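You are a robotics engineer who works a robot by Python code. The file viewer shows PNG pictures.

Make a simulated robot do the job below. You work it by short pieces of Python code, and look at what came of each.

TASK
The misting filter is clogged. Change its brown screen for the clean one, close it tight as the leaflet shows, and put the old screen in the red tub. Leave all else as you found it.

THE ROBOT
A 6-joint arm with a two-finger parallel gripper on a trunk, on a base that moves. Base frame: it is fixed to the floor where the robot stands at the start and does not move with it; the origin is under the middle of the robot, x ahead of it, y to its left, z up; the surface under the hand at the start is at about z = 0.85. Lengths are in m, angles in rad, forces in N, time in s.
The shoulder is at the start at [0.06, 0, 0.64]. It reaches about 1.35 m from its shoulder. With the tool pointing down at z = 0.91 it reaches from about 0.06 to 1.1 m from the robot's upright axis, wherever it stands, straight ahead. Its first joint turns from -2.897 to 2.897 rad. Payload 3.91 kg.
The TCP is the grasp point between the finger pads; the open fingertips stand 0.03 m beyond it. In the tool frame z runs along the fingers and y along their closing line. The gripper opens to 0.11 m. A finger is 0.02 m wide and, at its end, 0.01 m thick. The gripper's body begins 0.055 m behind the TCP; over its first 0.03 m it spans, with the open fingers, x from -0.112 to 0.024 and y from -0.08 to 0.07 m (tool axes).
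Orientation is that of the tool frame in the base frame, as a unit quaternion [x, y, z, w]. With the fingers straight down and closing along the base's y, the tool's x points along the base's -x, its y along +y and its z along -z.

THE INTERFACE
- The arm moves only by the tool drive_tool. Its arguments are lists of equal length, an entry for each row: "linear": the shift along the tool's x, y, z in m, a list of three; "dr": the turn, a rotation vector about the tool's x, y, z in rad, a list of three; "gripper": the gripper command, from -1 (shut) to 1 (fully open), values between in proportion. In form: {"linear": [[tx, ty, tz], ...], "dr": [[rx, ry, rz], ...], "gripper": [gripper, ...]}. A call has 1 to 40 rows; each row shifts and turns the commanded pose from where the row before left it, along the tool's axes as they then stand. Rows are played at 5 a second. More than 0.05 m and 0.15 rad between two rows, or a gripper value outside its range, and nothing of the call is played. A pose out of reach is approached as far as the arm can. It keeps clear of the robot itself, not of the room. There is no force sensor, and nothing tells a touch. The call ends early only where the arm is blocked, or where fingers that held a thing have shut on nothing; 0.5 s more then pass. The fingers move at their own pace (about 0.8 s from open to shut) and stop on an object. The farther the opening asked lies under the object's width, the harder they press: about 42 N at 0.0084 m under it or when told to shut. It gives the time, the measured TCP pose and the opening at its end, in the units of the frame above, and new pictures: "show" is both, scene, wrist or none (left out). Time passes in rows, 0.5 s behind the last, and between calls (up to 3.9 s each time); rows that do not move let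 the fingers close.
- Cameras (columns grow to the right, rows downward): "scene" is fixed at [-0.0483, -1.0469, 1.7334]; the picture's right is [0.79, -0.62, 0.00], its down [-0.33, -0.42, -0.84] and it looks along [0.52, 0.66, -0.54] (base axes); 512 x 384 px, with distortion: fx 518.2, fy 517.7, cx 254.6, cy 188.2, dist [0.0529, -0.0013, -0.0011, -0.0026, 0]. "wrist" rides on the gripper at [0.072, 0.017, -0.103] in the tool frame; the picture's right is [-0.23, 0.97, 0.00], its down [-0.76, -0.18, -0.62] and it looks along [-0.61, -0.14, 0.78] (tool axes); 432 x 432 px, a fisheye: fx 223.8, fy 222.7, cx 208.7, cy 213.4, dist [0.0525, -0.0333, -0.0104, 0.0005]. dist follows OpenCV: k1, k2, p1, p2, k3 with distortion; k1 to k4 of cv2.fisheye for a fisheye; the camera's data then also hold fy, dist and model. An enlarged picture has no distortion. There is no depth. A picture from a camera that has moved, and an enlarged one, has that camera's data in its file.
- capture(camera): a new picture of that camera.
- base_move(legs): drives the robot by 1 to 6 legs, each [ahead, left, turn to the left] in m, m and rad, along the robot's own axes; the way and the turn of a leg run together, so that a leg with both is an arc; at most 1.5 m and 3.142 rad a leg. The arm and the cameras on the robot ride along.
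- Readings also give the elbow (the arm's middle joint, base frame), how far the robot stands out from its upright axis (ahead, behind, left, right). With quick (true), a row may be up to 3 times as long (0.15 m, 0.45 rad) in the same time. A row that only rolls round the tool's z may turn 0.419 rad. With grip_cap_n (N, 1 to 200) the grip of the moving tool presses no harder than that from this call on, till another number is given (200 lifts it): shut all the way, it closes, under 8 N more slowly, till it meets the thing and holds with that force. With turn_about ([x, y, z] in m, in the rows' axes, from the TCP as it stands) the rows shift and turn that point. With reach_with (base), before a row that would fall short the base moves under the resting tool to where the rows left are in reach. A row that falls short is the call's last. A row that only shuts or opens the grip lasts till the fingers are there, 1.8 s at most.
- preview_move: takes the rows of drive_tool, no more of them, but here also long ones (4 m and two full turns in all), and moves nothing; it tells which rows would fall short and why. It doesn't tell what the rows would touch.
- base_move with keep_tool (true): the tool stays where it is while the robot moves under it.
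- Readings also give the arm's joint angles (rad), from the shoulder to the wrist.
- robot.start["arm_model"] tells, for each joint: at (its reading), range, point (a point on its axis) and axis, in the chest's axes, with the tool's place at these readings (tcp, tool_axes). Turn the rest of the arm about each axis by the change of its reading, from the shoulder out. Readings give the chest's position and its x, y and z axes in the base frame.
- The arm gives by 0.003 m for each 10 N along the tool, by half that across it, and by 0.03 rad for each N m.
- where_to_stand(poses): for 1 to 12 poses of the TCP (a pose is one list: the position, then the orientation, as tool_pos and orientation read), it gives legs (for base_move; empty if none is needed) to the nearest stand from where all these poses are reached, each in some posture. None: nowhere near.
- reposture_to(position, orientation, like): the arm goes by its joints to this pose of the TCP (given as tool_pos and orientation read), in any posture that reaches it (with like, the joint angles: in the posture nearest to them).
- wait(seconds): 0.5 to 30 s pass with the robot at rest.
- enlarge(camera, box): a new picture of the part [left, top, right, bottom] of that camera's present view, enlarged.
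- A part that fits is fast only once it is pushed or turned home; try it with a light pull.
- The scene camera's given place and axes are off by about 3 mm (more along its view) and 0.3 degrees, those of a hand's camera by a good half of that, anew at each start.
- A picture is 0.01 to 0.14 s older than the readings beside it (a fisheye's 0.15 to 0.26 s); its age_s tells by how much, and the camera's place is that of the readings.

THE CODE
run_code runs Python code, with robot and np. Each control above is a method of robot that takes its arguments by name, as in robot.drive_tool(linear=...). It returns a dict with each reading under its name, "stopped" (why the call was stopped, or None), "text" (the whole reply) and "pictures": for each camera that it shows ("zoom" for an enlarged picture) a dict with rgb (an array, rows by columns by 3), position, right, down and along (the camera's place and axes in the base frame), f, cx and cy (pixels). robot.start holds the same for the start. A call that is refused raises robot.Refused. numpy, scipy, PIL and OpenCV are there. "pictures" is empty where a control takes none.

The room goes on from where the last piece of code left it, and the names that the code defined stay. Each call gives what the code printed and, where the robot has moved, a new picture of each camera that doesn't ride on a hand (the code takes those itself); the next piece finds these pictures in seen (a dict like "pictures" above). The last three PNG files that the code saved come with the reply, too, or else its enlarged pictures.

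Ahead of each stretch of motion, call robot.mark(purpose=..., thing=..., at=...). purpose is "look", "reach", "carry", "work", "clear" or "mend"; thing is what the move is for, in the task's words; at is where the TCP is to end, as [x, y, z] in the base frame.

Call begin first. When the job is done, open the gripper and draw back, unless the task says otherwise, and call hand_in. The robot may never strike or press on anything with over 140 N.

Request:
begin()

```text
The code runs in /workdir/runs/start0.
time_s: 0.0
tool_pos: [0.584, 0.2669, 1.1146]
orientation: [0.0, 1.0, 0.0, 0.0]
grip_width: 0.1099
joint angles: [-0.473, -0.007, 0.0, 1.497, -0.002, 1.648, 0.473]
elbow: [0.1001, 0.0188, 1.2323]
robot x, y, heading: [0.0002, -0.0013, 0.001]
stands out: [0.7, 0.305, 0.337, 0.305]
chest position: [0.0609, 0.0016, 0.6398]
chest axes: [[1.0, 0.0, -0.0028], [0.0, 1.0, -0.0009], [0.0028, 0.0009, 1.0]]
at 0 s; pictures: scene
```

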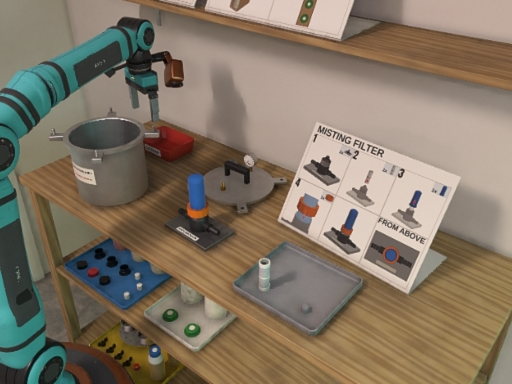

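```python
from PIL import Image
import json
def save(p,name):
    Image.fromarray(p['rgb']).save(name)
print({k:(v if k not in('pictures',) else list(v)) for k,v in robot.start.items()})
r=robot.enlarge(camera='scene',box=[270,110,470,300]); save(r['pictures']['zoom'],'a.png'); print(r['text'])
print({k:v for k,v in r['pictures']['zoom'].items() if k!='rgb'}, r['pictures']['zoom']['rgb'].shape)
r=robot.enlarge(camera='scene',box=[155,165,245,255]); save(r['pictures']['zoom'],'b.png')
r=robot.enlarge(camera='scene',box=[225,225,375,345]); save(r['pictures']['zoom'],'c.png')
```

```text
{'stopped': None, 'text': 'time_s: 0.0\ntool_pos: [0.584, 0.2669, 1.1146]\norientation: [0.0, 1.0, 0.0, 0.0]\ngrip_width: 0.1099\njoint angles: [-0.473, -0.007, 0.0, 1.497, -0.002, 1.648, 0.473]\nelbow: [0.1001, 0.0188, 1.2323]\nrobot x, y, heading: [0.0002, -0.0013, 0.001]\nstands out: [0.7, 0.305, 0.337, 0.305]\nchest position: [0.0609, 0.0016, 0.6398]\nchest axes: [[1.0, 0.0, -0.0028], [0.0, 1.0, -0.0009], [0.0028, 0.0009, 1.0]]', 'time_s': 0.0, 'tool_pos': [0.584, 0.2669, 1.1146], 'orientation': [0.0, 1.0, 0.0, 0.0], 'grip_width': 0.1099, 'joint angles': [-0.473, -0.007, 0.0, 1.497, -0.002, 1.648, 0.473], 'elbow': [0.1001, 0.0188, 1.2323], 'robot x, y, heading': [0.0002, -0.0013, 0.001], 'stands out': [0.7, 0.305, 0.337, 0.305], 'chest position': [0.0609, 0.0016, 0.6398], 'chest axes': [[1.0, 0.0, -0.0028], [0.0, 1.0, -0.0009], [0.0028, 0.0009, 1.0]], 'pictures': ['scene', 'wrist'], 'arm_model': {'at': [-0.47298, -0.00646, 0.0, 1.49714, -0.0014, 1.64777, 0.47264], 'range': [[-2.86234, 2.86234], [-1.46608, 2.05949], [0.0, 0.0], [0.03491, 2.56563], [-2.86234, 2.86234], [-2.00713, 2.00713], [-3.00197, 3.00197]], 'point': [[-0.0014, -0.0005, -0.1493], [-0.0018, -0.0006, 0.0007], [-0.0033,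 -0.0013, 0.1785], [0.0344, 0.0182, 0.5939], [0.1863, 0.096, 0.6545], [0.5164, 0.2649, 0.6853], [0.5168, 0.265, 0.6153]], 'axis': [[0.0028, 0.0009, -1.0], [-0.4556, 0.8902, -0.0004], [0.0, 0.0, 0.0], [-0.4556, 0.8902, -0.0004], [0.8871, 0.454, 0.0828], [-0.4555, 0.8902, -0.0018], [0.0061, 0.0011, -1.0]], 'slides': [False, False, False, False, False, False, False], 'tcp': [0.5177, 0.2652, 0.4803], 'tool_axes': [[-1.0, -0.0002, -0.0061], [-0.0002, 1.0, 0.0011], [0.0061, 0.0011, -1.0]]}}
2.02 times; it has an f, cx and cy of its own
{'position': array([-0.0483, -1.0469,  1.7334]), 'right': array([ 0.787 , -0.6169,  0.    ]), 'down': array([-0.3314, -0.4228, -0.8434]), 'along': array([ 0.5203,  0.6638, -0.5372]), 'f': 1048.1, 'cx': 23.8, 'cy': 157.9, 'age_s': 0.045} (384, 512, 3)
at 0 s; pictures: a.png, b.png, c.png
```

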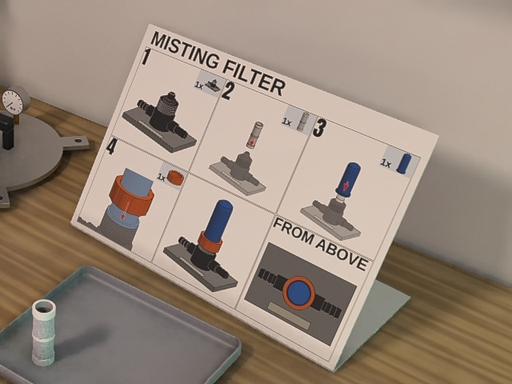

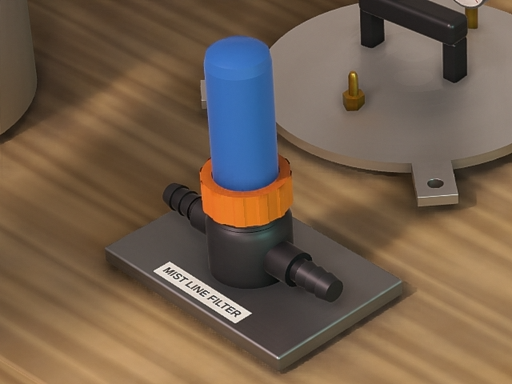

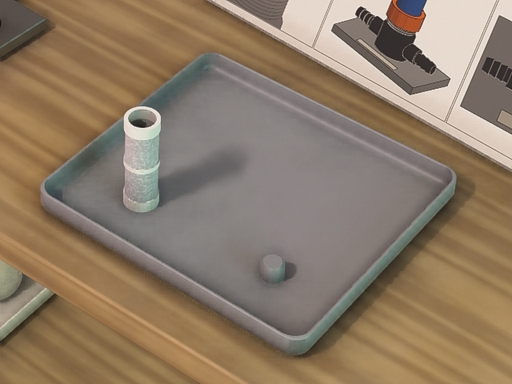

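```python
def zoom(box,name,cam='scene'):
    r=robot.enlarge(camera=cam,box=box); p=r['pictures']['zoom']
    if name: save(p,name)
    return p
def tile(ps,name,cols=2):
    ims=[p['rgb'] if isinstance(p,dict) else p for p in ps]
    h=max(i.shape[0] for i in ims); w=max(i.shape[1] for i in ims)
    rows=(len(ims)+cols-1)//cols
    o=np.zeros((h*rows,w*cols,3),np.uint8)
    for k,i in enumerate(ims):
        o[(k//cols)*h:(k//cols)*h+i.shape[0],(k%cols)*w:(k%cols)*w+i.shape[1]]=i
    Image.fromarray(o).save(name)
tile([zoom([295,130,365,190],None),zoom([335,145,405,210],None),zoom([385,170,455,235],None),zoom([275,180,340,240],None)],'a.png')
tile([zoom([315,200,375,260],None),zoom([360,220,430,290],None),zoom([135,110,205,170],None),zoom([235,245,295,300],None)],'b.png')
save(robot.start['pictures']['wrist'],'c.png')
print({k:v for k,v in robot.start['pictures']['wrist'].items() if k!='rgb'})
```

```text
{'position': array([0.512 , 0.2843, 1.2195]), 'right': array([ 0.2271,  0.9739, -0.0016]), 'down': array([ 0.7622, -0.1767,  0.6227]), 'along': array([ 0.6062, -0.1426, -0.7824]), 'f': 223.8, 'cx': 208.7, 'cy': 213.4, 'fy': 222.7, 'dist': array([ 0.0525, -0.0333, -0.0104,  0.0005]), 'model': 'fisheye', 'age_s': 0.237}
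at 0 s; pictures: a.png, b.png, c.png
```

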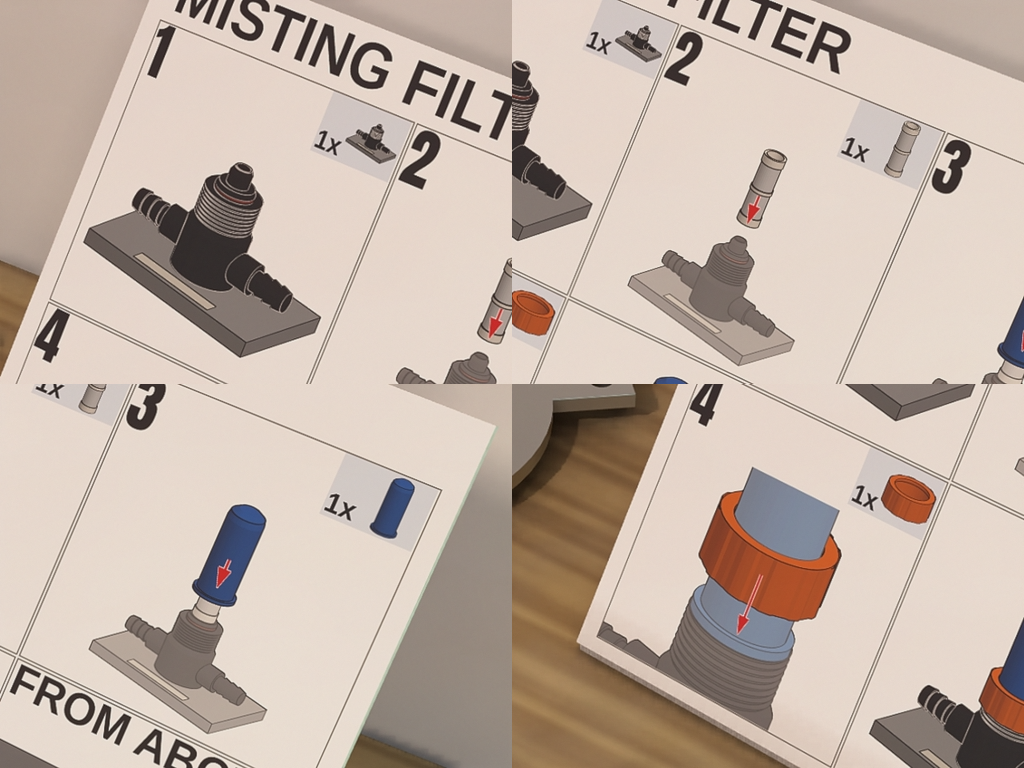

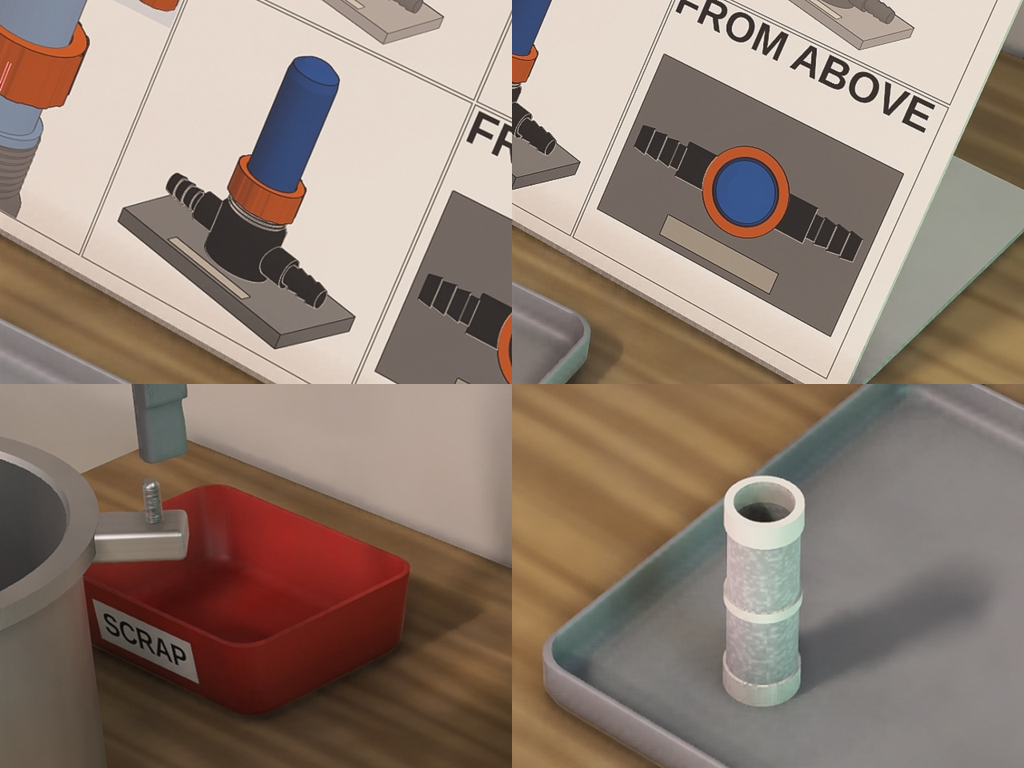

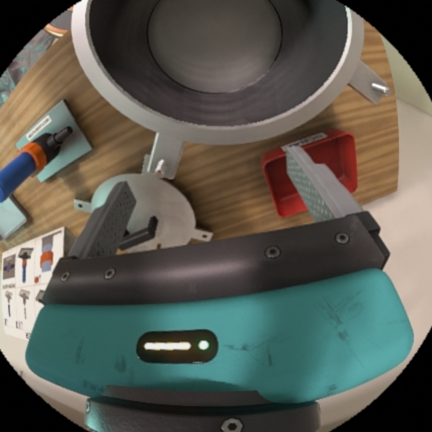

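```python
import cv2
from scipy.spatial.transform import Rotation as R
from scipy.optimize import least_squares
np.set_printoptions(precision=4,suppress=True)
def ray(p,u,v):
    f=p['f']; fy=p.get('fy',f)
    if p.get('model')=='fisheye':
        K=np.array([[f,0,p['cx']],[0,fy,p['cy']],[0,0,1.]])
        x,y=cv2.fisheye.undistortPoints(np.array([[[u,v]]],float),K,np.array(p['dist'],float))[0,0]
    elif 'dist' in p:
        K=np.array([[f,0,p['cx']],[0,fy,p['cy']],[0,0,1.]])
        x,y=cv2.undistortPoints(np.array([[[u,v]]],float),K,np.array(p['dist'],float))[0,0]
    else:
        x=(u-p['cx'])/f; y=(v-p['cy'])/fy
    d=x*np.array(p['right'])+y*np.array(p['down'])+np.array(p['along'])
    return np.array(p['position']),d/np.linalg.norm(d)
def onz(p,u,v,z):
    o,d=ray(p,u,v); return o+d*(z-o[2])/d[2]
def proj(p,P):
    P=np.atleast_2d(P)-np.array(p['position'])
    c=np.stack([P@np.array(p['right']),P@np.array(p['down']),P@np.array(p['along'])],1)
    f=p['f']; fy=p.get('fy',f)
    K=np.array([[f,0,p['cx']],[0,fy,p['cy']],[0,0,1.]])
    if p.get('model')=='fisheye':
        return cv2.fisheye.projectPoints(c[None],np.zeros(3),np.zeros(3),K,np.array(p['dist'],float))[0][0]
    if 'dist' in p:
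        return cv2.projectPoints(c,np.zeros(3),np.zeros(3),K,np.array(p['dist'],float))[0][:,0]
    return np.stack([f*c[:,0]/c[:,2]+p['cx'],fy*c[:,1]/c[:,2]+p['cy']],1)
def tri(*obs):
    A=np.zeros((3,3));b=np.zeros(3);rs=[]
    for p,u,v in obs:
        o,d=ray(p,u,v);M=np.eye(3)-np.outer(d,d);A+=M;b+=M@o;rs.append((o,M))
    X=np.linalg.solve(A,b)
    return X,[float(np.linalg.norm(M@(X-o))) for o,M in rs]
def big(p,name,s=2,grid=True,pts=None):
    im=cv2.resize(p['rgb'],None,fx=s,fy=s,interpolation=cv2.INTER_CUBIC).copy()
    if pts is not None:
        for q in proj(p,pts):
            if np.all(np.abs(q)<5000): cv2.circle(im,(int(round((q[0]+.5)*s-.5)),int(round((q[1]+.5)*s-.5))),1,(0,255,0),-1)
    if name: Image.fromarray(im).save(name)
    return im
zf=zoom([158,168,243,232],None); big(zf,'a.png')
zw=zoom([0,95,110,205],None,'wrist'); big(zw,'b.png')
zb=zoom([155,192,240,256],None); big(zb,'c.png')
for p in (zf,zw,zb): print({k:v for k,v in p.items() if k!='rgb'},p['rgb'].shape)
```

```text
{'position': array([-0.0483, -1.0469,  1.7334]), 'right': array([ 0.787 , -0.6169,  0.    ]), 'down': array([-0.3314, -0.4228, -0.8434]), 'along': array([ 0.5203,  0.6638, -0.5372]), 'f': 3109.4, 'cx': 579.6, 'cy': 121.0, 'age_s': 0.045} (384, 512, 3)
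{'position': array([0.512 , 0.2843, 1.2195]), 'right': array([ 0.2271,  0.9739, -0.0016]), 'down': array([ 0.7622, -0.1767,  0.6227]), 'along': array([ 0.6062, -0.1426, -0.7824]), 'f': 383.3, 'cx': 611.0, 'cy': 397.6, 'age_s': 0.237} (432, 432, 3)
{'position': array([-0.0483, -1.0469,  1.7334]), 'right': array([ 0.787 , -0.6169,  0.    ]), 'down': array([-0.3314, -0.4228, -0.8434]), 'along': array([ 0.5203,  0.6638, -0.5372]), 'f': 3109.4, 'cx': 597.3, 'cy': -23.1, 'age_s': 0.045} (384, 512, 3)
at 0 s; pictures: a.png, b.png, c.png
```

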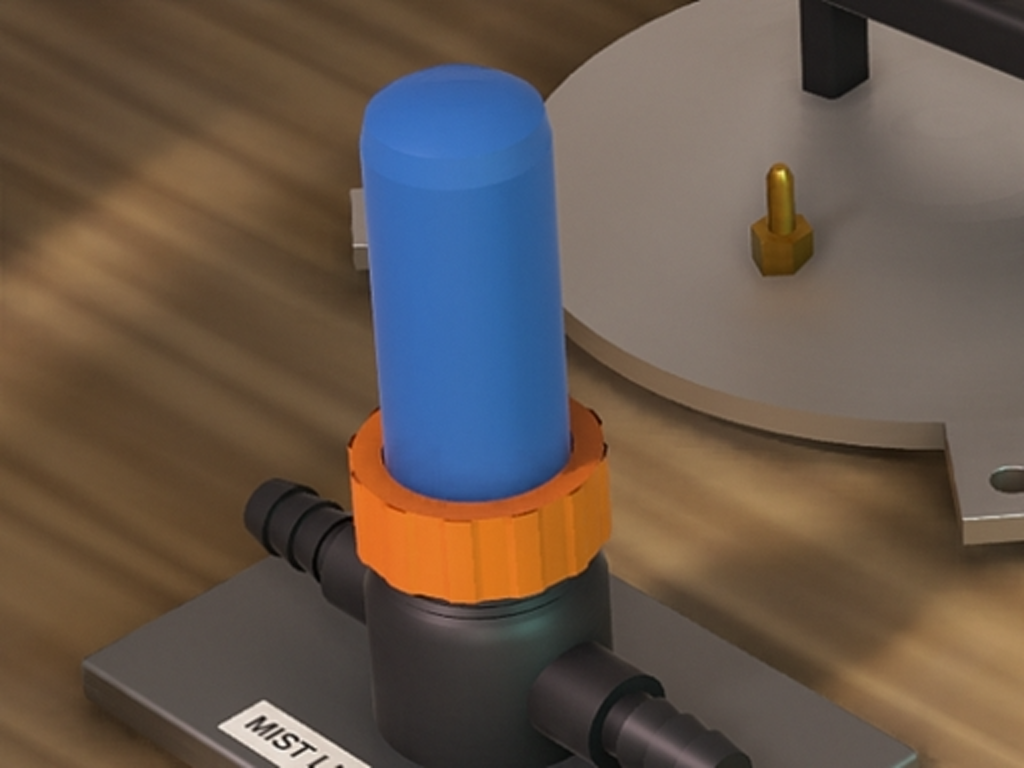

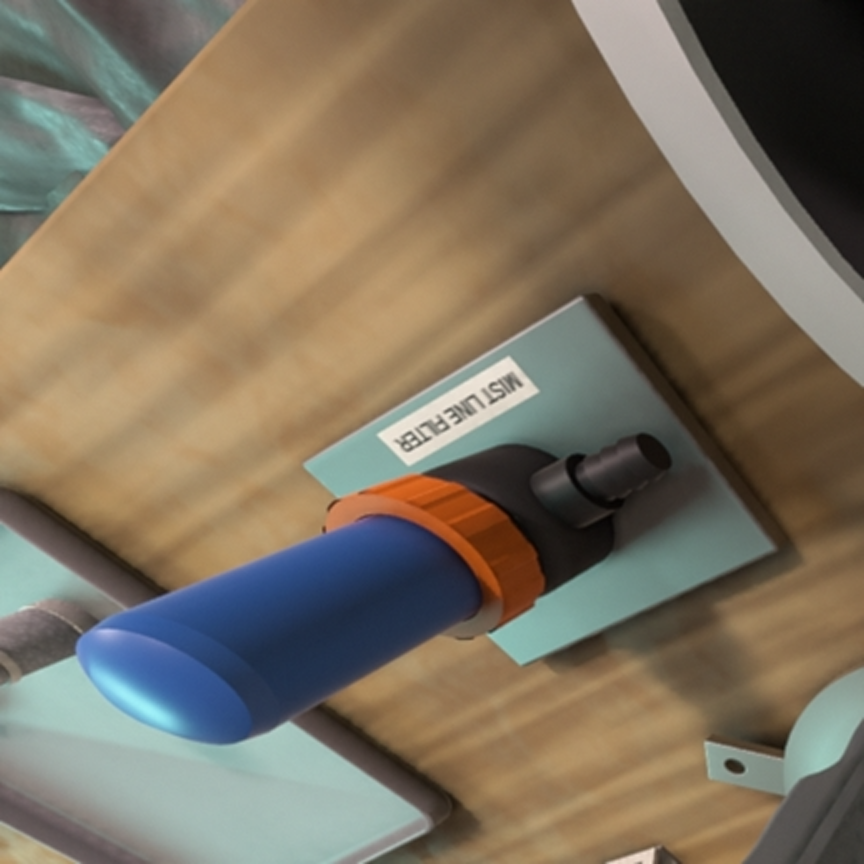

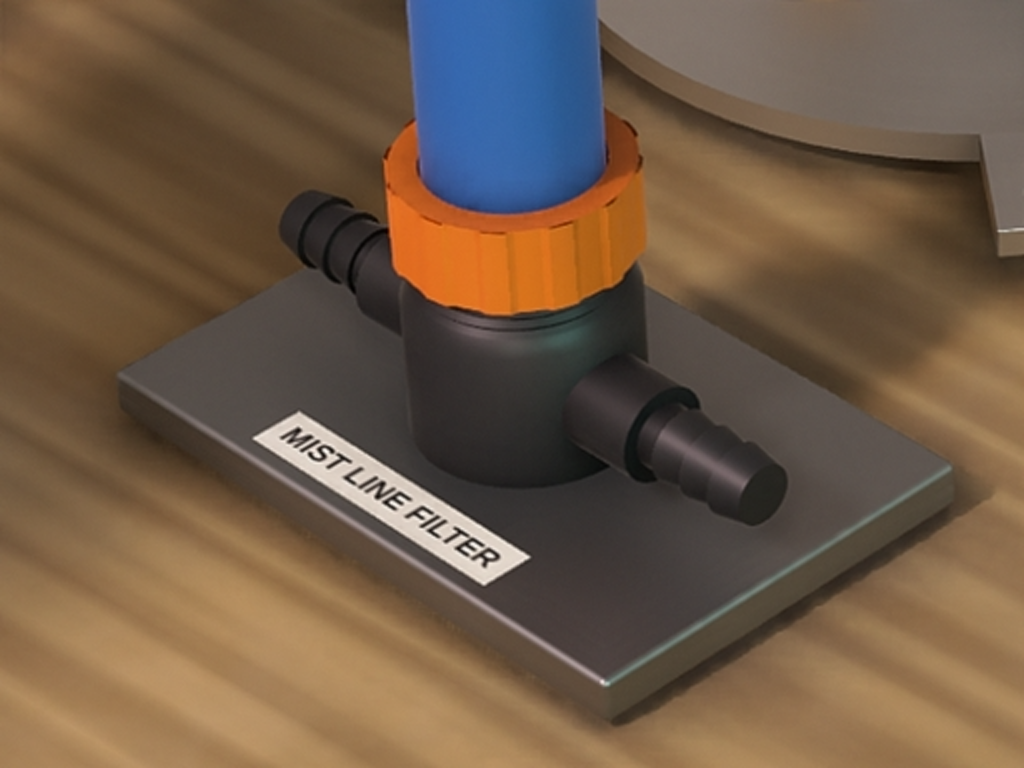

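```python
def h(p,u,v,s=2): return (p,(u+.5)/s-.5,(v+.5)/s-.5)
for n,a,b in [('lab1',(253,438),(512,356)),('lab2',(299,411),(539,392)),('lab3',(485,585),(377,433)),('lab4',(530,557),(408,466)),
 ('c1',(119,376),(585,296)),('c2',(606,683),(305,465)),('c3',(951,468),(521,664))]:
    print(n,tri(h(zb,*a),h(zw,*b)))
print('top',tri(h(zf,455,108),h(zw,165,683)))
print('ringtop',tri(h(zf,478,450),h(zw,414,566)))
print(onz(*h(zb,612,720),0.85))
```

```text
lab1 (array([ 0.4954, -0.006 ,  0.8671]), [0.004079307270324552, 0.004079307270324614])
lab2 (array([ 0.5088, -0.0046,  0.868 ]), [0.004224563840676838, 0.004224563840676664])
lab3 (array([ 0.5073, -0.0851,  0.8672]), [0.0033282842655984655, 0.003328284265598521])
lab4 (array([ 0.521 , -0.0831,  0.8676]), [0.0037347653651415387, 0.0037347653651414107])
c1 (array([0.4843, 0.0362, 0.8652]), [0.0042646748427784525, 0.004264674842778416])
c2 (array([ 0.5107, -0.129 ,  0.8657]), [0.0034837894539472103, 0.0034837894539471027])
c3 (array([ 0.6154, -0.1128,  0.8663]), [0.002926498576996601, 0.0029264985769968626])
top (array([ 0.5501, -0.0356,  1.0275]), [0.001783746950076116, 0.0017837469500761964])
ringtop (array([ 0.5495, -0.0379,  0.9388]), [0.002778733292200974, 0.0027787332922009594])
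[ 0.5108 -0.1242  0.85  ]
at 0 s; pictures: none, as the robot has not moved
```

```python
zg=zoom([95,15,215,130],None); big(zg,'a.png')
zs=zoom([30,90,300,260],None); big(zs,'b.png')
sc=robot.capture(camera='scene')['pictures']['scene']; big(sc,'c.png')
print({k:v for k,v in sc.items() if k!='rgb'})
```

```text
{'position': array([-0.0483, -1.0469,  1.7334]), 'right': array([ 0.787 , -0.6169,  0.    ]), 'down': array([-0.3314, -0.4228, -0.8434]), 'along': array([ 0.5203,  0.6638, -0.5372]), 'f': 518.2, 'cx': 254.6, 'cy': 188.2, 'fy': 517.7, 'dist': array([ 0.0529, -0.0013, -0.0011, -0.0026,  0.    ]), 'model': 'radial', 'age_s': 0.045}
at 0 s; pictures: a.png, b.png, c.png
```

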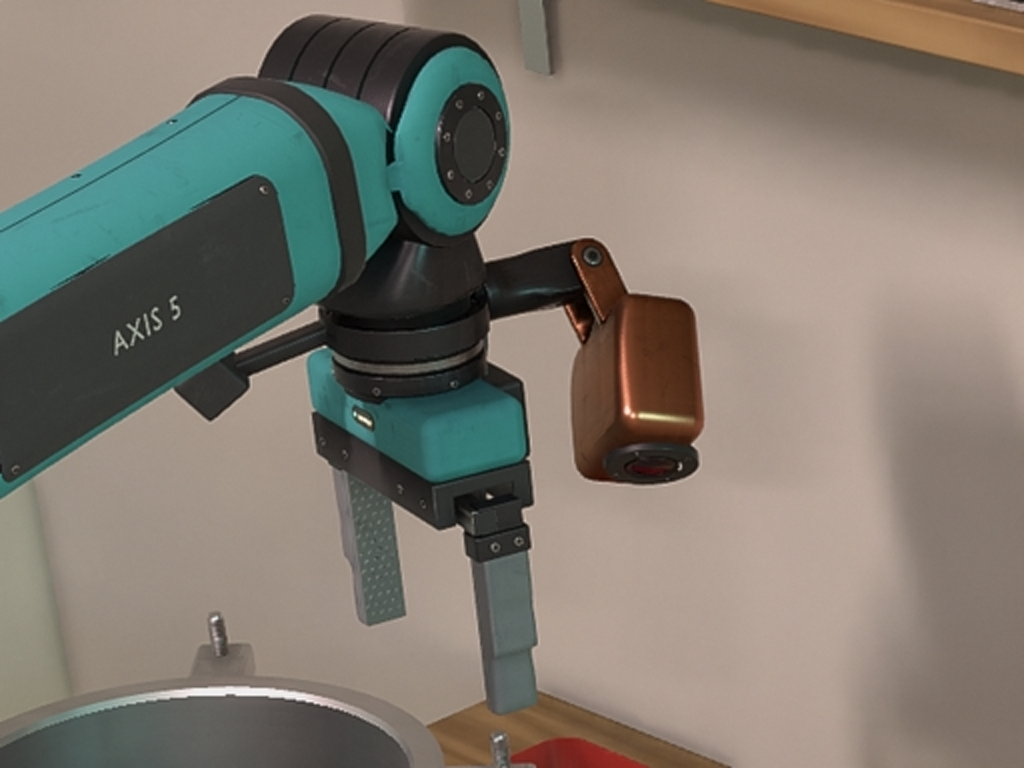

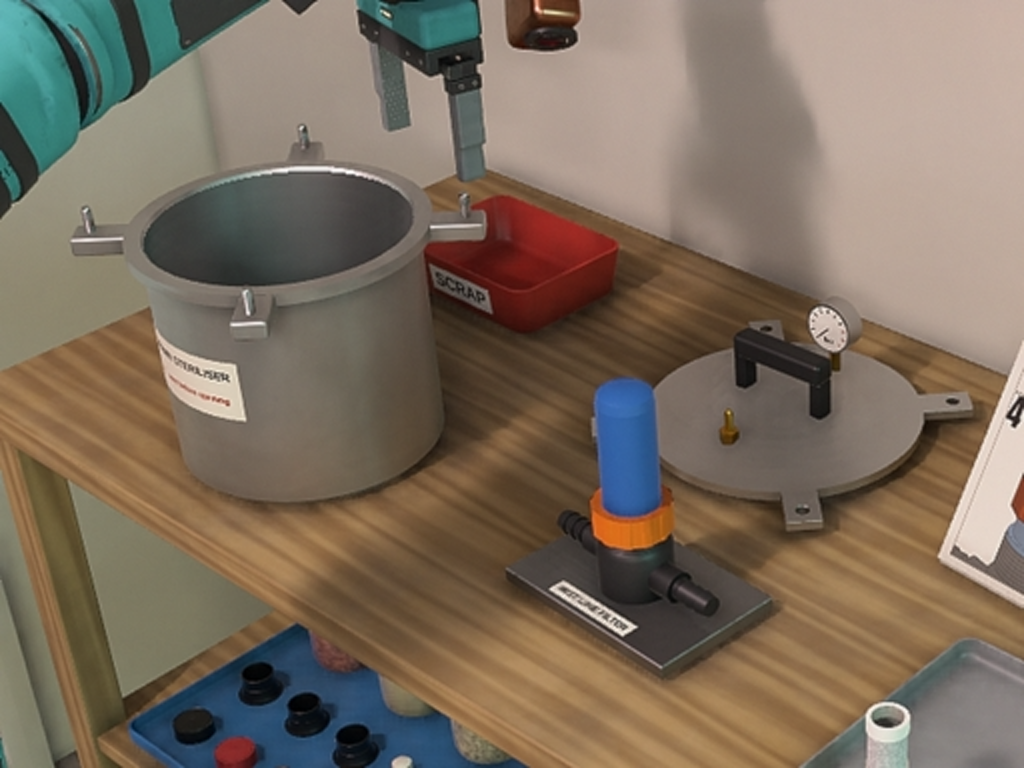

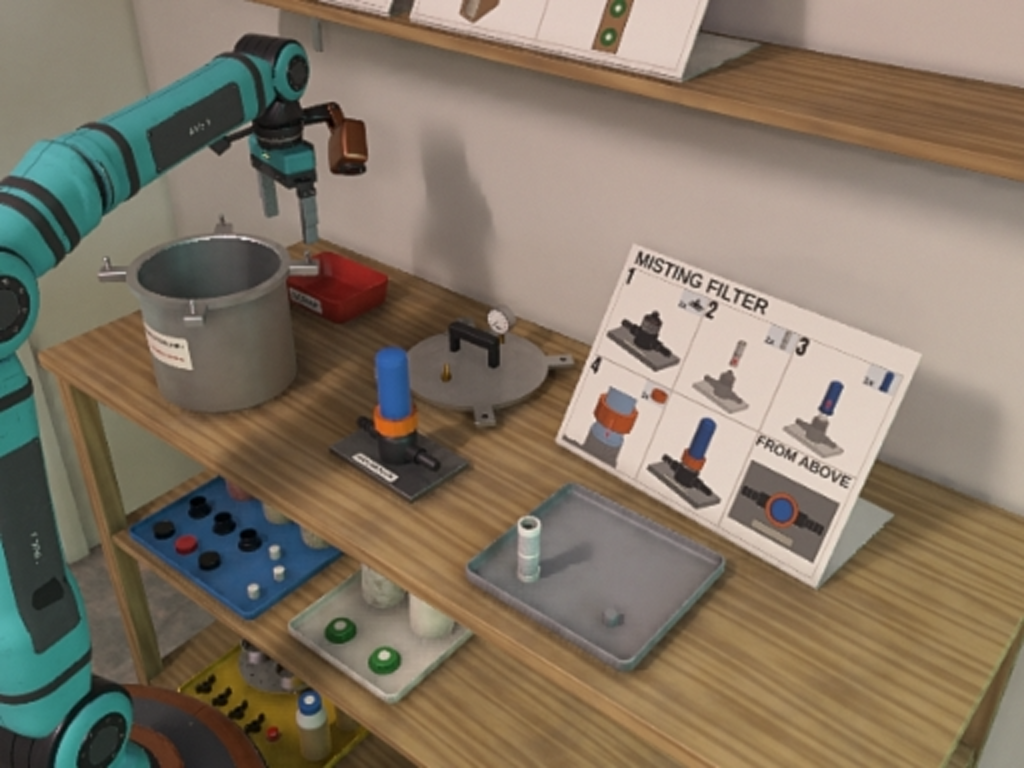

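```python
for n,uv,z in [('tray1',(468,568),.865),('tray2',(570,484),.865),('tray3',(726,562),.865),('tray4',(627,665),.865),('clean base',(528,577),.853),('peg',(612,620),.853),
 ('leafL',(556,441),.85),('leafR',(815,588),.85),('leafback',(893,516),.85),('table front L',(40,352),.85),('table front',(610,767),.85),('table back L',(320,240),.85),('table back',(1020,515),.85),
 ('lid c',(475,368),.86),('pot rim c',(210,268),1.05),('pot front base',(232,411),.85),('tub base',(340,323),.85)]:
    print(n,onz(*h(sc,*uv),z))
w0=robot.start['pictures']['wrist']
print('stud',tri(h(zs,466,196),(w0,162,162)))
print('stud2',tri(h(zs,303,126),(w0,386,90)))
print('tub a',tri(h(zs,525,294),(w0,263,155)))
print('tub b',tri(h(zs,616,243),(w0,280,217)))
print('tub c',tri(h(zs,503,197),(w0,356,189)))
am=robot.start['arm_model']
C0=np.array(robot.start['chest position']);CA=np.array(robot.start['chest axes']).T
J=[0,1,3,4,5,6]
def fk(q,C=None,A=None,pts=False):
    C=C0 if C is None else C; A=CA if A is None else A
    Rm=np.eye(3);t=np.zeros(3);P=[]
    for j in J:
        a=np.array(am['axis'][j]);a=a/np.linalg.norm(a);p=np.array(am['point'][j])
        P.append(C+A@(Rm@p+t))
        Rj=R.from_rotvec(a*(q[j]-am['at'][j])).as_matrix()
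        t=Rm@(p-Rj@p)+t;Rm=Rm@Rj
    pos=C+A@(Rm@np.array(am['tcp'])+t);Ro=A@Rm@np.array(am['tool_axes']).T
    return (pos,Ro,P) if pts else (pos,Ro)
print(fk(robot.start['joint angles'],pts=True))
def ik(pos,Ro,q0,C=None,A=None):
    def f(x):
        q=np.zeros(7);q[J]=x;p,r=fk(q,C,A)
        return np.r_[p-pos,0.3*R.from_matrix(r@Ro.T).as_rotvec()]
    s=least_squares(f,np.array(q0)[J]);q=np.zeros(7);q[J]=s.x
    ok=all(am['range'][j][0]<=q[j]<=am['range'][j][1] for j in J) and s.cost<1e-8
    return q,ok
def Rt(az,tilt,flip=False):
    # az: azimuth of the hand as seen from the thing; tilt from vertical; tool +x up unless flip
    az=np.radians(az);t=np.radians(tilt)
    e=np.array([np.cos(az),np.sin(az),0]);up=np.array([0,0,1.])
    z=-e*np.sin(t)-up*np.cos(t);x=-e*np.cos(t)+up*np.sin(t)
    if flip:x=-x
    return np.stack([x,np.cross(z,x),z],1)
q=np.array(robot.start['joint angles'])
for az in range(60,-260,-20):
    q,ok=ik(np.array([.55,-.036,.935]),Rt(az,45),q);print(az,q,ok)
```

```text
tray1 [ 0.4879 -0.2813  0.865 ]
tray2 [ 0.6913 -0.2345  0.865 ]
tray3 [ 0.7412 -0.4662  0.865 ]
tray4 [ 0.5343 -0.5099  0.865 ]
clean base [ 0.5432 -0.3284  0.853 ]
peg [ 0.5751 -0.4432  0.853 ]
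leafL [ 0.7535 -0.1326  0.85  ]
leafR [ 0.8046 -0.552   0.85  ]
leafback [ 0.9923 -0.5302  0.85  ]
table front L [0.2529 0.5743 0.85  ]
table front [ 0.4407 -0.5851  0.85  ]
table back L [0.8234 0.6775 0.85  ]
table back [ 1.1233 -0.629   0.85  ]
lid c [0.7705 0.0871 0.86  ]
pot rim c [0.4523 0.2996 1.05  ]
pot front base [0.4205 0.2264 0.85  ]
tub base [0.684  0.3611 0.85  ]
stud (array([0.5762, 0.2322, 1.0642]), [0.0012734853310967032, 0.0012734853310966579])
stud2 (array([0.5369, 0.4202, 1.0683]), [0.005697165400135236, 0.005697165400135199])
tub a (array([0.6683, 0.3337, 0.9026]), [0.004279489475963224, 0.004279489475963163])
tub b (array([0.7816, 0.3527, 0.9144]), [0.003144014747084814, 0.0031440147470848502])
tub c (array([0.7521, 0.5055, 0.911 ]), [0.0031641206343724906, 0.0031641206343727564])
(array([0.5797, 0.267 , 1.1188]), array([[-1.    ,  0.0002,  0.004 ],
       [ 0.0002,  1.    , -0.0001],
       [-0.004 , -0.0001, -1.    ]]), [array([0.0591, 0.001 , 0.4905]), array([0.0591, 0.001 , 0.6405]), array([0.0967, 0.0202, 1.2336]), array([0.2487, 0.098 , 1.2938]), array([0.5789, 0.267 , 1.3238]), array([0.5791, 0.267 , 1.2538])])
60 [-0.1557 -0.0055  0.      1.9439 -0.5912  1.7319 -0.8264] True
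40 [-0.0929  0.0507  0.      1.8813 -0.4344  1.8692 -0.5905] True
20 [-0.0199  0.0877  0.      1.8382 -0.2498  1.9622 -0.334 ] True
0 [ 0.0582  0.1035  0.      1.8194 -0.0453  2.0028 -0.0602] True
-20 [0.1373 0.0972 0.     1.827  0.1632 1.9865 0.2173] True
-40 [0.213  0.0691 0.     1.8601 0.3579 1.9152 0.4824] True
-60 [0.2809 0.0208 0.     1.9151 0.5271 1.796  0.7269] True
-80 [ 0.3351 -0.0452  0.      1.9859  0.6669  1.6367  0.9537] True
-100 [ 0.3683 -0.1248  0.      2.0649  0.7749  1.4421  1.1751] True
-120 [ 0.3704 -0.2121  0.      2.1433  0.8422  1.2127  1.4116] True
-140 [ 0.33   -0.2971  0.      2.2116  0.84    0.9494  1.7009] True
-160 [ 0.2392 -0.3649  0.      2.2604  0.6827  0.6711  2.1337] True
-180 [ 0.1064 -0.3975  0.      2.2822  0.1631  0.4797  2.9211] True
-200 [-0.0356 -0.3841  0.      2.2733 -0.5176  0.5662  3.8682] False
-220 [-0.1469 -0.3293  0.      2.2354 -0.8006  0.8286  4.4228] False
-240 [-0.2085 -0.2496  0.      2.1744 -0.8529  1.1032  4.7568] False
at 0 s; pictures: none, as the robot has not moved
```

```python
from scipy.spatial.transform import Slerp
from scipy.interpolate import CubicSpline, PchipInterpolator
S=dict(p=np.array(robot.start['tool_pos']),R=R.from_quat(robot.start['orientation']).as_matrix(),g=1.0,last=robot.start)
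def G(w): return float(np.clip(w/0.11*2-1,-1,1))
def rows(poses):
    p,Ro=S['p'],S['R'];L=[];D=[];Gs=[]
    for pp,RR,g in poses:
        L.append((Ro.T@(pp-p)).tolist());D.append(R.from_matrix(Ro.T@RR).as_rotvec().tolist());Gs.append(float(g));p,Ro=pp,RR
    return dict(linear=L,dr=D,gripper=Gs)
def rep(r):
    mp=np.array(r['tool_pos']);mR=R.from_quat(r['orientation']).as_matrix()
    print('t',r['time_s'],'stopped',r['stopped'],'pos',mp,'err mm',((mp-S['p'])*1000).round(2),'rot err deg',np.degrees(R.from_matrix(mR@S['R'].T).as_rotvec()).round(2),'w',r['grip_width'],'q',r['joint angles'])
def go(poses,**kw):
    r=robot.drive_tool(**rows(poses),**kw)
    S['p'],S['R'],S['g']=np.array(poses[-1][0]),poses[-1][1],poses[-1][2];S['last']=r
    rep(r)
    if r['stopped']: print(r['text'])
    return r
def prev(poses):
    r=robot.preview_move(**rows(poses));print(r['text'])
def path(keys,vl=0.04,va=0.13,ease=True):
    # keys: [x,y,z,az,tilt,g]; smooth path through them
    K=np.array(keys,float)
    d=[max(np.linalg.norm(K[i+1,:3]-K[i,:3])/vl,np.radians(np.linalg.norm(K[i+1,3:5]-K[i,3:5]))/va,0.3) for i in range(len(K)-1)]
    t=np.r_[0,np.cumsum(d)];f=PchipInterpolator(t,K)
    tt=np.linspace(0,t[-1],600);X=f(tt)
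    ds=np.maximum(np.linalg.norm(np.diff(X[:,:3],axis=0),axis=1)/vl,np.radians(np.linalg.norm(np.diff(X[:,3:5],axis=0),axis=1))/va)+1e-9
    s=np.r_[0,np.cumsum(ds)]
    n=1
    while True:
        w=np.array([min(1,(i+1)/2.5,(n-i)/2.5) if ease else 1 for i in range(n)])
        if w.sum()>=s[-1]:break
        n+=1
    X=f(np.interp(np.cumsum(w)/w.sum()*s[-1],s,tt))
    return [(x[:3],Rt(x[3],x[4]),float(np.clip(x[5],-1,1))) for x in X]
S['k']=[*S['p'],0,0,1.0]
def mv(*keys,vl=0.04,va=0.13,dry=False,ease=True,**kw):
    ps=path([S['k'],*keys],vl,va,ease)
    if dry: print(len(ps)); return prev(ps[:40])
    for i in range(0,len(ps),40):
        r=go(ps[i:i+40],**kw)
        if r['stopped']: raise RuntimeError('stopped')
    S['k']=list(keys[-1]);return r
def wcap(name=None,s=2):
    r=robot.capture(camera='wrist');p=r['pictures']['wrist']
    if name: big(p,name,s)
    return p
def zat(P,half,name=None,cam='wrist',base=None,s=2):
    base=base or (wcap() if cam=='wrist' else sc)
    u,v=proj(base,P)[0];W,H=(432,432) if cam=='wrist' else (512,384)
    hy=half*H/W
    u=np.clip(u,half,W-half);v=np.clip(v,hy,H-hy)
    p=zoom([int(round(u-half)),int(round(v-hy)),int(round(u+half)),int(round(v+hy))],None,cam)
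    if name: big(p,name,s)
    return p
# keep sharp views from the start pose for calibration
V={}
V['w0']=zat([.51,-.045,.865],36,None)
robot.mark(purpose='reach',thing='orange ring nut of the misting filter',at=[0.54,-0.038,0.94])
mv([0.575,0.21,1.135,-15,3,1],[0.53,-0.03,1.125,-80,15,1])
w1=wcap('a.png')
V['w1']=zat([.55,-.04,.88],70,'b.png',base=w1)
print({k:v for k,v in w1.items() if k!='rgb'})
```

```text
t 3.9 stopped None pos [ 0.5285 -0.03    1.1261] err mm [-1.5 -0.   1.1] rot err deg [-0.01  0.32  0.03] w 0.1099 q [0.171, -0.175, 0.0, 1.656, 0.248, 1.745, 1.258]
{'position': array([0.5394, 0.0158, 1.2465]), 'right': array([ 0.997 , -0.0481, -0.0617]), 'down': array([-0.019 , -0.9141,  0.4051]), 'along': array([-0.0758, -0.4027, -0.9122]), 'f': 223.8, 'cx': 208.7, 'cy': 213.4, 'fy': 222.7, 'dist': array([ 0.0525, -0.0333, -0.0104,  0.0005]), 'model': 'fisheye', 'age_s': 0.229}
at 4 s; pictures: scene, a.png, b.png
```

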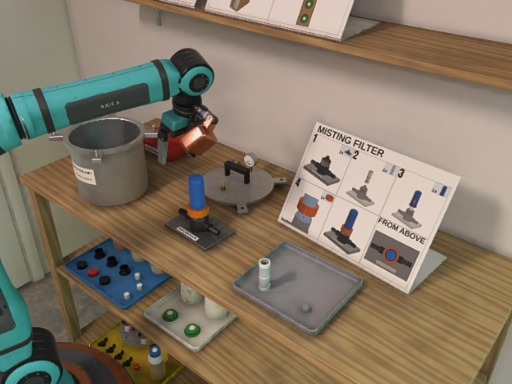

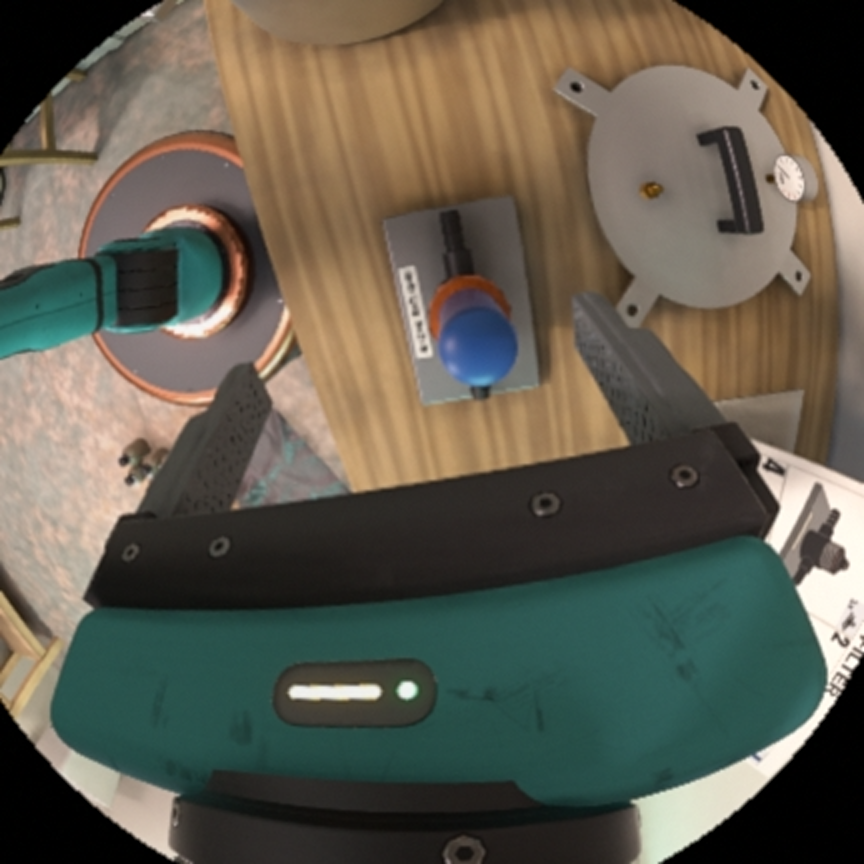

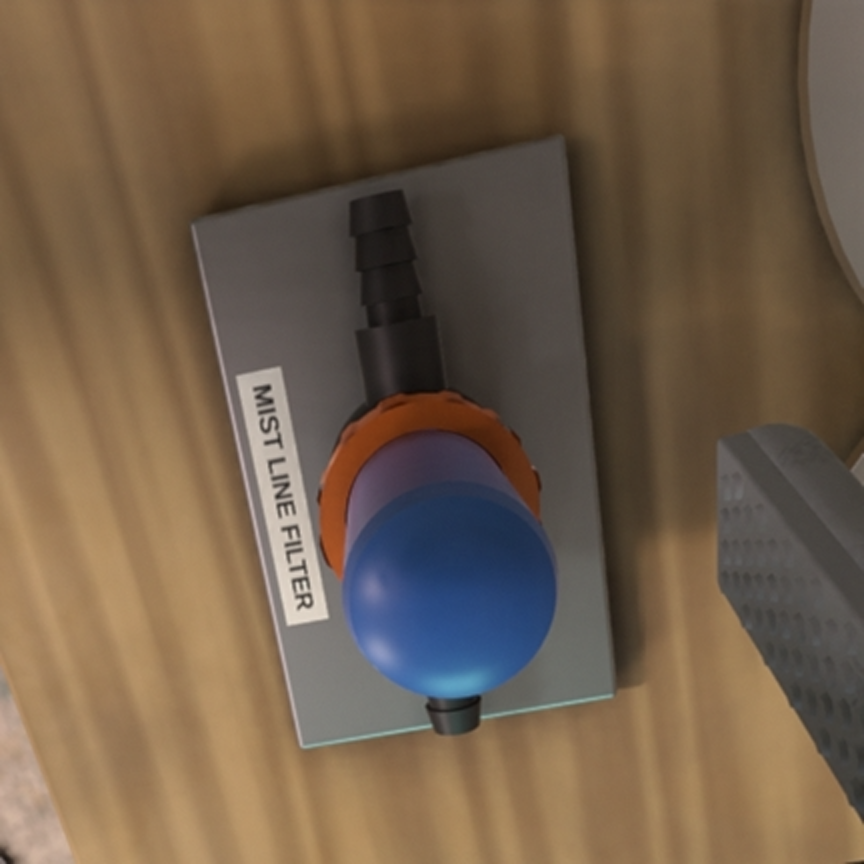

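```python
r=robot.capture(camera='wrist');print(r['text'])
O={'lab1':[(zb,253,438),(zw,512,356),(V['w1'],236,375)],'lab2':[(zb,299,411),(zw,539,392),(V['w1'],280,366)],
 'lab3':[(zb,485,585),(zw,377,433),(V['w1'],288,626)],'lab4':[(zb,530,557),(zw,408,466),(V['w1'],329,618)],
 'c1':[(zb,119,376),(zw,585,296),(V['w1'],192,221)],'c2':[(zb,606,683),(zw,305,465),(V['w1'],301,747)],'c3':[(zb,951,468),(zw,521,664),(V['w1'],615,696)],'c4':[(zw,777,548),(V['w1'],564,135)]}
for k,o in O.items():
    print(k,tri(*[h(*x) for x in o[-2:]]),tri(h(*o[0]),h(*o[-1])))
print(onz(*h(V['w1'],429,503),.937),onz(*h(V['w1'],450,588),1.02))
print(tri(h(V['w1'],429,503),h(zw,414,566)))
def ringtcp(c,az,tilt=42,d=0.016): return np.array(c)-d*Rt(az,tilt)[:,2]
q=np.array(S['last']['joint angles'])
for az in range(-175,50,20):
    q,ok=ik(ringtcp([.55,-.036,.928],az),Rt(az,42),q if az>-175 else [0.1,-.39,0,2.28,.2,.5,2.8]);print(az,q,ok)
```

```text
taken
lab1 (array([ 0.4992, -0.0072,  0.8681]), [1.285270442697956e-05, 1.285270442685559e-05]) (array([ 0.4955, -0.0055,  0.8649]), [0.003799197391501573, 0.003799197391501908])
lab2 (array([ 0.5128, -0.0051,  0.8699]), [7.81410219842029e-05, 7.814102198394282e-05]) (array([ 0.5092, -0.0035,  0.8654]), [0.003854998227675969, 0.003854998227675808])
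lab3 (array([ 0.5108, -0.0863,  0.8678]), [0.00045353028947059507, 0.00045353028947052524]) (array([ 0.5079, -0.0851,  0.8657]), [0.0036279482114401603, 0.0036279482114401546])
lab4 (array([ 0.5247, -0.0836,  0.8692]), [0.00033406256632694876, 0.000334062566327048]) (array([ 0.5216, -0.0827,  0.8658]), [0.0037663658848972248, 0.0037663658848971627])
c1 (array([0.4887, 0.0356, 0.8669]), [0.00027004193295711326, 0.0002700419329570606]) (array([0.4849, 0.038 , 0.862 ]), [0.003960063239817564, 0.003960063239817648])
c2 (array([ 0.5138, -0.1296,  0.8671]), [8.356265366012189e-05, 8.356265366011842e-05]) (array([ 0.5107, -0.129 ,  0.8645]), [0.003232038011857873, 0.003232038011857947])
c3 (array([ 0.619 , -0.1139,  0.8672]), [0.0008578510961691669, 0.0008578510961690911]) (array([ 0.6167, -0.1128,  0.8654]), [0.003704162832146147, 0.003704162832145969])
c4 (array([0.5943, 0.0515, 0.8684]), [0.0008409790110935969, 0.0008409790110933937]) (array([0.5943, 0.0515, 0.8684]), [0.0008409790110935969, 0.0008409790110933937])
[ 0.5545 -0.0362  0.937 ] [ 0.5545 -0.0387  1.02  ]
(array([ 0.5529, -0.0354,  0.9425]), [0.0012986256102500069, 0.0012986256102499605])
-175 [ 0.144  -0.4041  0.      2.2635  0.283   0.5809  2.7297] True
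-155 [ 0.2717 -0.3601  0.      2.2342  0.6627  0.7854  2.0706] True
-135 [ 0.3511 -0.2848  0.      2.1791  0.7787  1.0434  1.6678] True
-115 [ 0.3797 -0.1962  0.      2.1065  0.7706  1.2836  1.3785] True
-95 [ 0.368  -0.1084  0.      2.026   0.7009  1.4923  1.1347] True
-75 [ 0.3276 -0.0302  0.      1.9471  0.593   1.6687  0.9039] True
-55 [0.2681 0.0328 0.     1.8785 0.455  1.8105 0.6675] True
-35 [0.1965 0.0771 0.     1.8276 0.2899 1.9124 0.4155] True
-15 [0.1183 0.1003 0.     1.8001 0.1039 1.9671 0.1472] True
5 [ 0.0379  0.1011  0.      1.7992 -0.0907  1.9689 -0.1285] True
25 [-0.0407  0.0795  0.      1.8248 -0.2778  1.9178 -0.3977] True
45 [-0.1129  0.0366  0.      1.8742 -0.4445  1.8189 -0.6508] True
at 4 s; pictures: none, as the robot has not moved
```

```python
AX=np.array([.554,-.038])
mv([0.487,-0.053,1.06,-148,35,1],[*ringtcp([*AX,.929],-172,42,0.086),-172,42,1])
w2=wcap('a.png')
V['w2']=zat([.55,-.04,.88],105,'b.png',base=w2)
print({k:v for k,v in w2.items() if k!='rgb'})
```

```text
t 7.7 stopped None pos [ 0.4953 -0.0459  0.995 ] err mm [-1.71  0.11  2.09] rot err deg [ 0.1  -0.17 -0.23] w 0.1099 q [0.216, -0.499, 0.0, 2.218, 0.354, 0.749, 2.613]
{'position': array([ 0.483 , -0.0652,  1.1211]), 'right': array([-0.0329, -0.9876, -0.1538]), 'down': array([-0.9979,  0.041 , -0.0499]), 'along': array([ 0.0556,  0.1518, -0.9868]), 'f': 223.8, 'cx': 208.7, 'cy': 213.4, 'fy': 222.7, 'dist': array([ 0.0525, -0.0333, -0.0104,  0.0005]), 'model': 'fisheye', 'age_s': 0.231}
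at 8 s; pictures: scene, a.png, b.png
```

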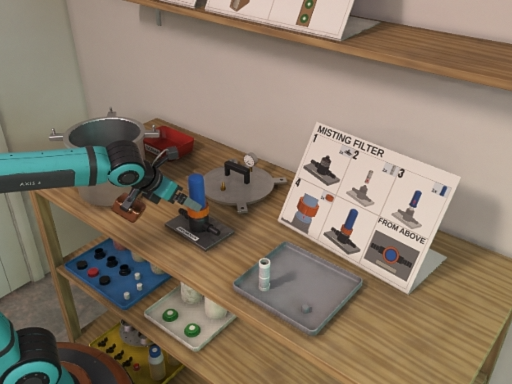

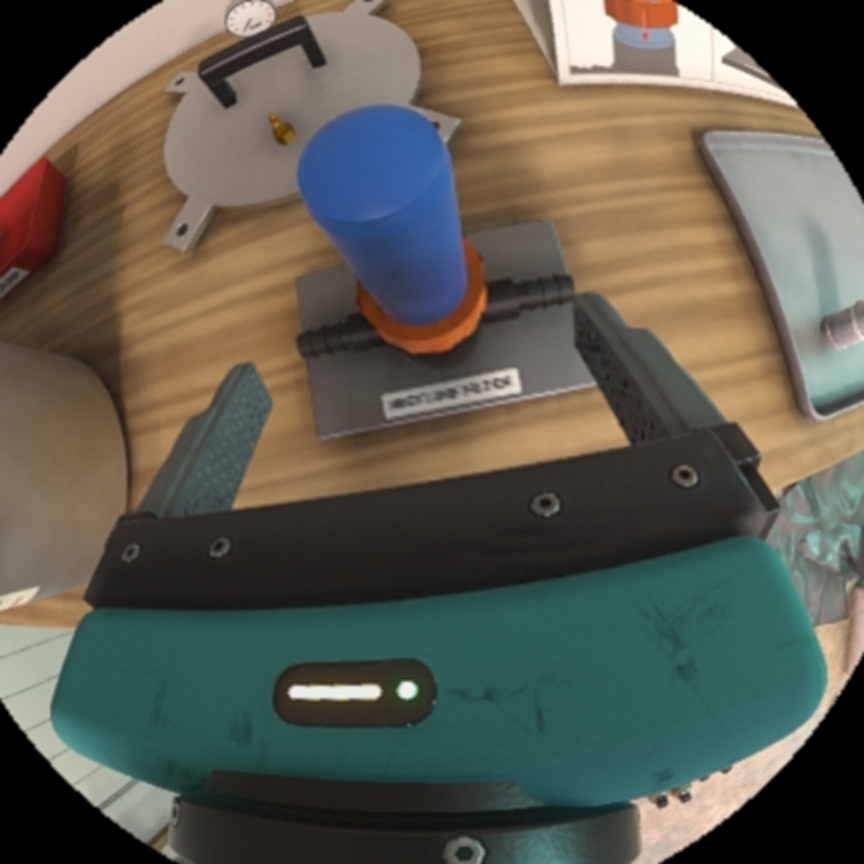

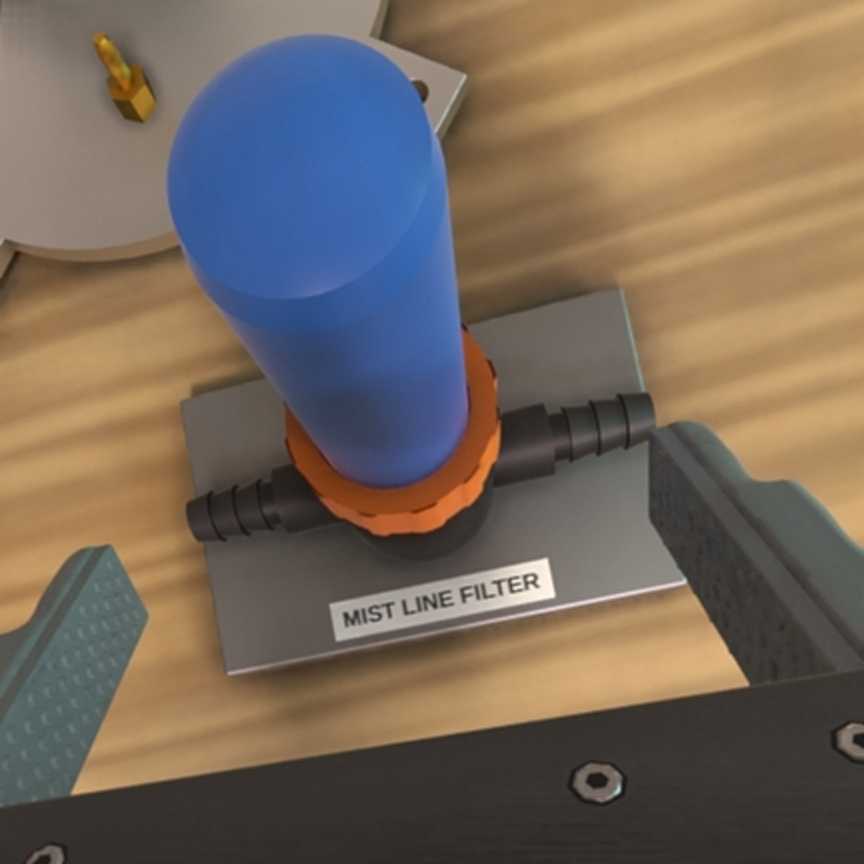

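```python
def mpose(r=None):
    r=r or S['last'];return np.array(r['tool_pos']),R.from_quat(r['orientation']).as_matrix()
mp,mR=mpose()
print('cam in tool',mR.T@(w2['position']-mp),[mR.T@w2[k] for k in('right','down','along')])
tips=np.array([[.01,-.055,.03],[-.01,-.055,.03],[.01,.055,.03],[-.01,.055,.03]])
print(proj(V['w2'],mp+tips@mR.T)*2+.5)
for k,uv in dict(lab1=(336,642),lab2=(330,602),lab3=(555,597),lab4=(548,557),c1=(226,675),c3=(622,289),c4=(180,401)).items(): O[k].append((V['w2'],*uv))
def corr(p,x):
    M=np.stack([p['right'],p['down'],p['along']],1);M2=M@R.from_rotvec(x[3:6]).as_matrix()
    q=dict(p);q['position']=p['position']+M@x[:3];q['right'],q['down'],q['along']=M2.T;return q
def isscene(p): return p['position'][2]>1.7
def BA(O,extra=None):
    ks=list(O);X0=np.array([tri(*[h(*x) for x in O[k]])[0] for k in ks])
    def f(x):
        res=[x[:3]/.0017,x[3:6]/.003,x[6:9]/.004,x[9:12]/.005]
        for i,k in enumerate(ks):
            X=x[12+3*i:15+3*i]
            for p,u,v in O[k]:
                c=corr(p,x[6:12] if isscene(p) else x[:6]);o,d=ray(*h(c,u,v))
                sig=.0015 if p is zw else .0004
                res.append(np.cross(d,X-o)/sig)
        if extra: res.append(extra(x))
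        return np.concatenate(res)
    s=least_squares(f,np.r_[np.zeros(12),X0.ravel()],x_scale=.001)
    cov=np.linalg.inv(s.jac.T@s.jac)
    print('cost',s.cost,'wrist',s.x[:6],'scene',s.x[6:12],'sd',np.sqrt(np.diag(cov))[:6])
    return s.x[:6],s.x[6:12],{k:s.x[12+3*i:15+3*i] for i,k in enumerate(ks)}
xw,xs,PT=BA(O);print(PT)
print('plate c',np.mean([PT[k] for k in('c1','c2','c3','c4')],0))
print(proj(corr(V['w2'],xw),mp+tips@mR.T)*2+.5)
```

```text
cam in tool [ 0.0737  0.0173 -0.1034] [array([-0.2255,  0.9743,  0.0015]), array([-0.7623, -0.1755, -0.623 ]), array([-0.6067, -0.1416,  0.7822])]
[[125.2181 552.1423]
 [163.8474 625.5379]
 [652.3648 440.3391]
 [652.3108 530.4222]]
cost 7.972851218555368 wrist [ 0.0015  0.0016  0.0003 -0.0004  0.002  -0.0005] scene [ 0.0019 -0.     -0.0007 -0.0001  0.0061  0.0014] sd [0.0009 0.0008 0.0013 0.0024 0.0021 0.0014]
{'lab1': array([ 0.501 , -0.0094,  0.8648]), 'lab2': array([ 0.515 , -0.0074,  0.8652]), 'lab3': array([ 0.5133, -0.0887,  0.8649]), 'lab4': array([ 0.5272, -0.0866,  0.865 ]), 'c1': array([0.4904, 0.0339, 0.8625]), 'c2': array([ 0.516 , -0.133 ,  0.8636]), 'c3': array([ 0.6227, -0.1169,  0.8631]), 'c4': array([0.5979, 0.0504, 0.8627])}
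plate c [ 0.5567 -0.0414  0.863 ]
[[115.9299 543.878 ]
 [155.2209 618.0561]
 [643.4239 431.4503]
 [643.915  522.3766]]
at 8 s; pictures: none, as the robot has not moved
```

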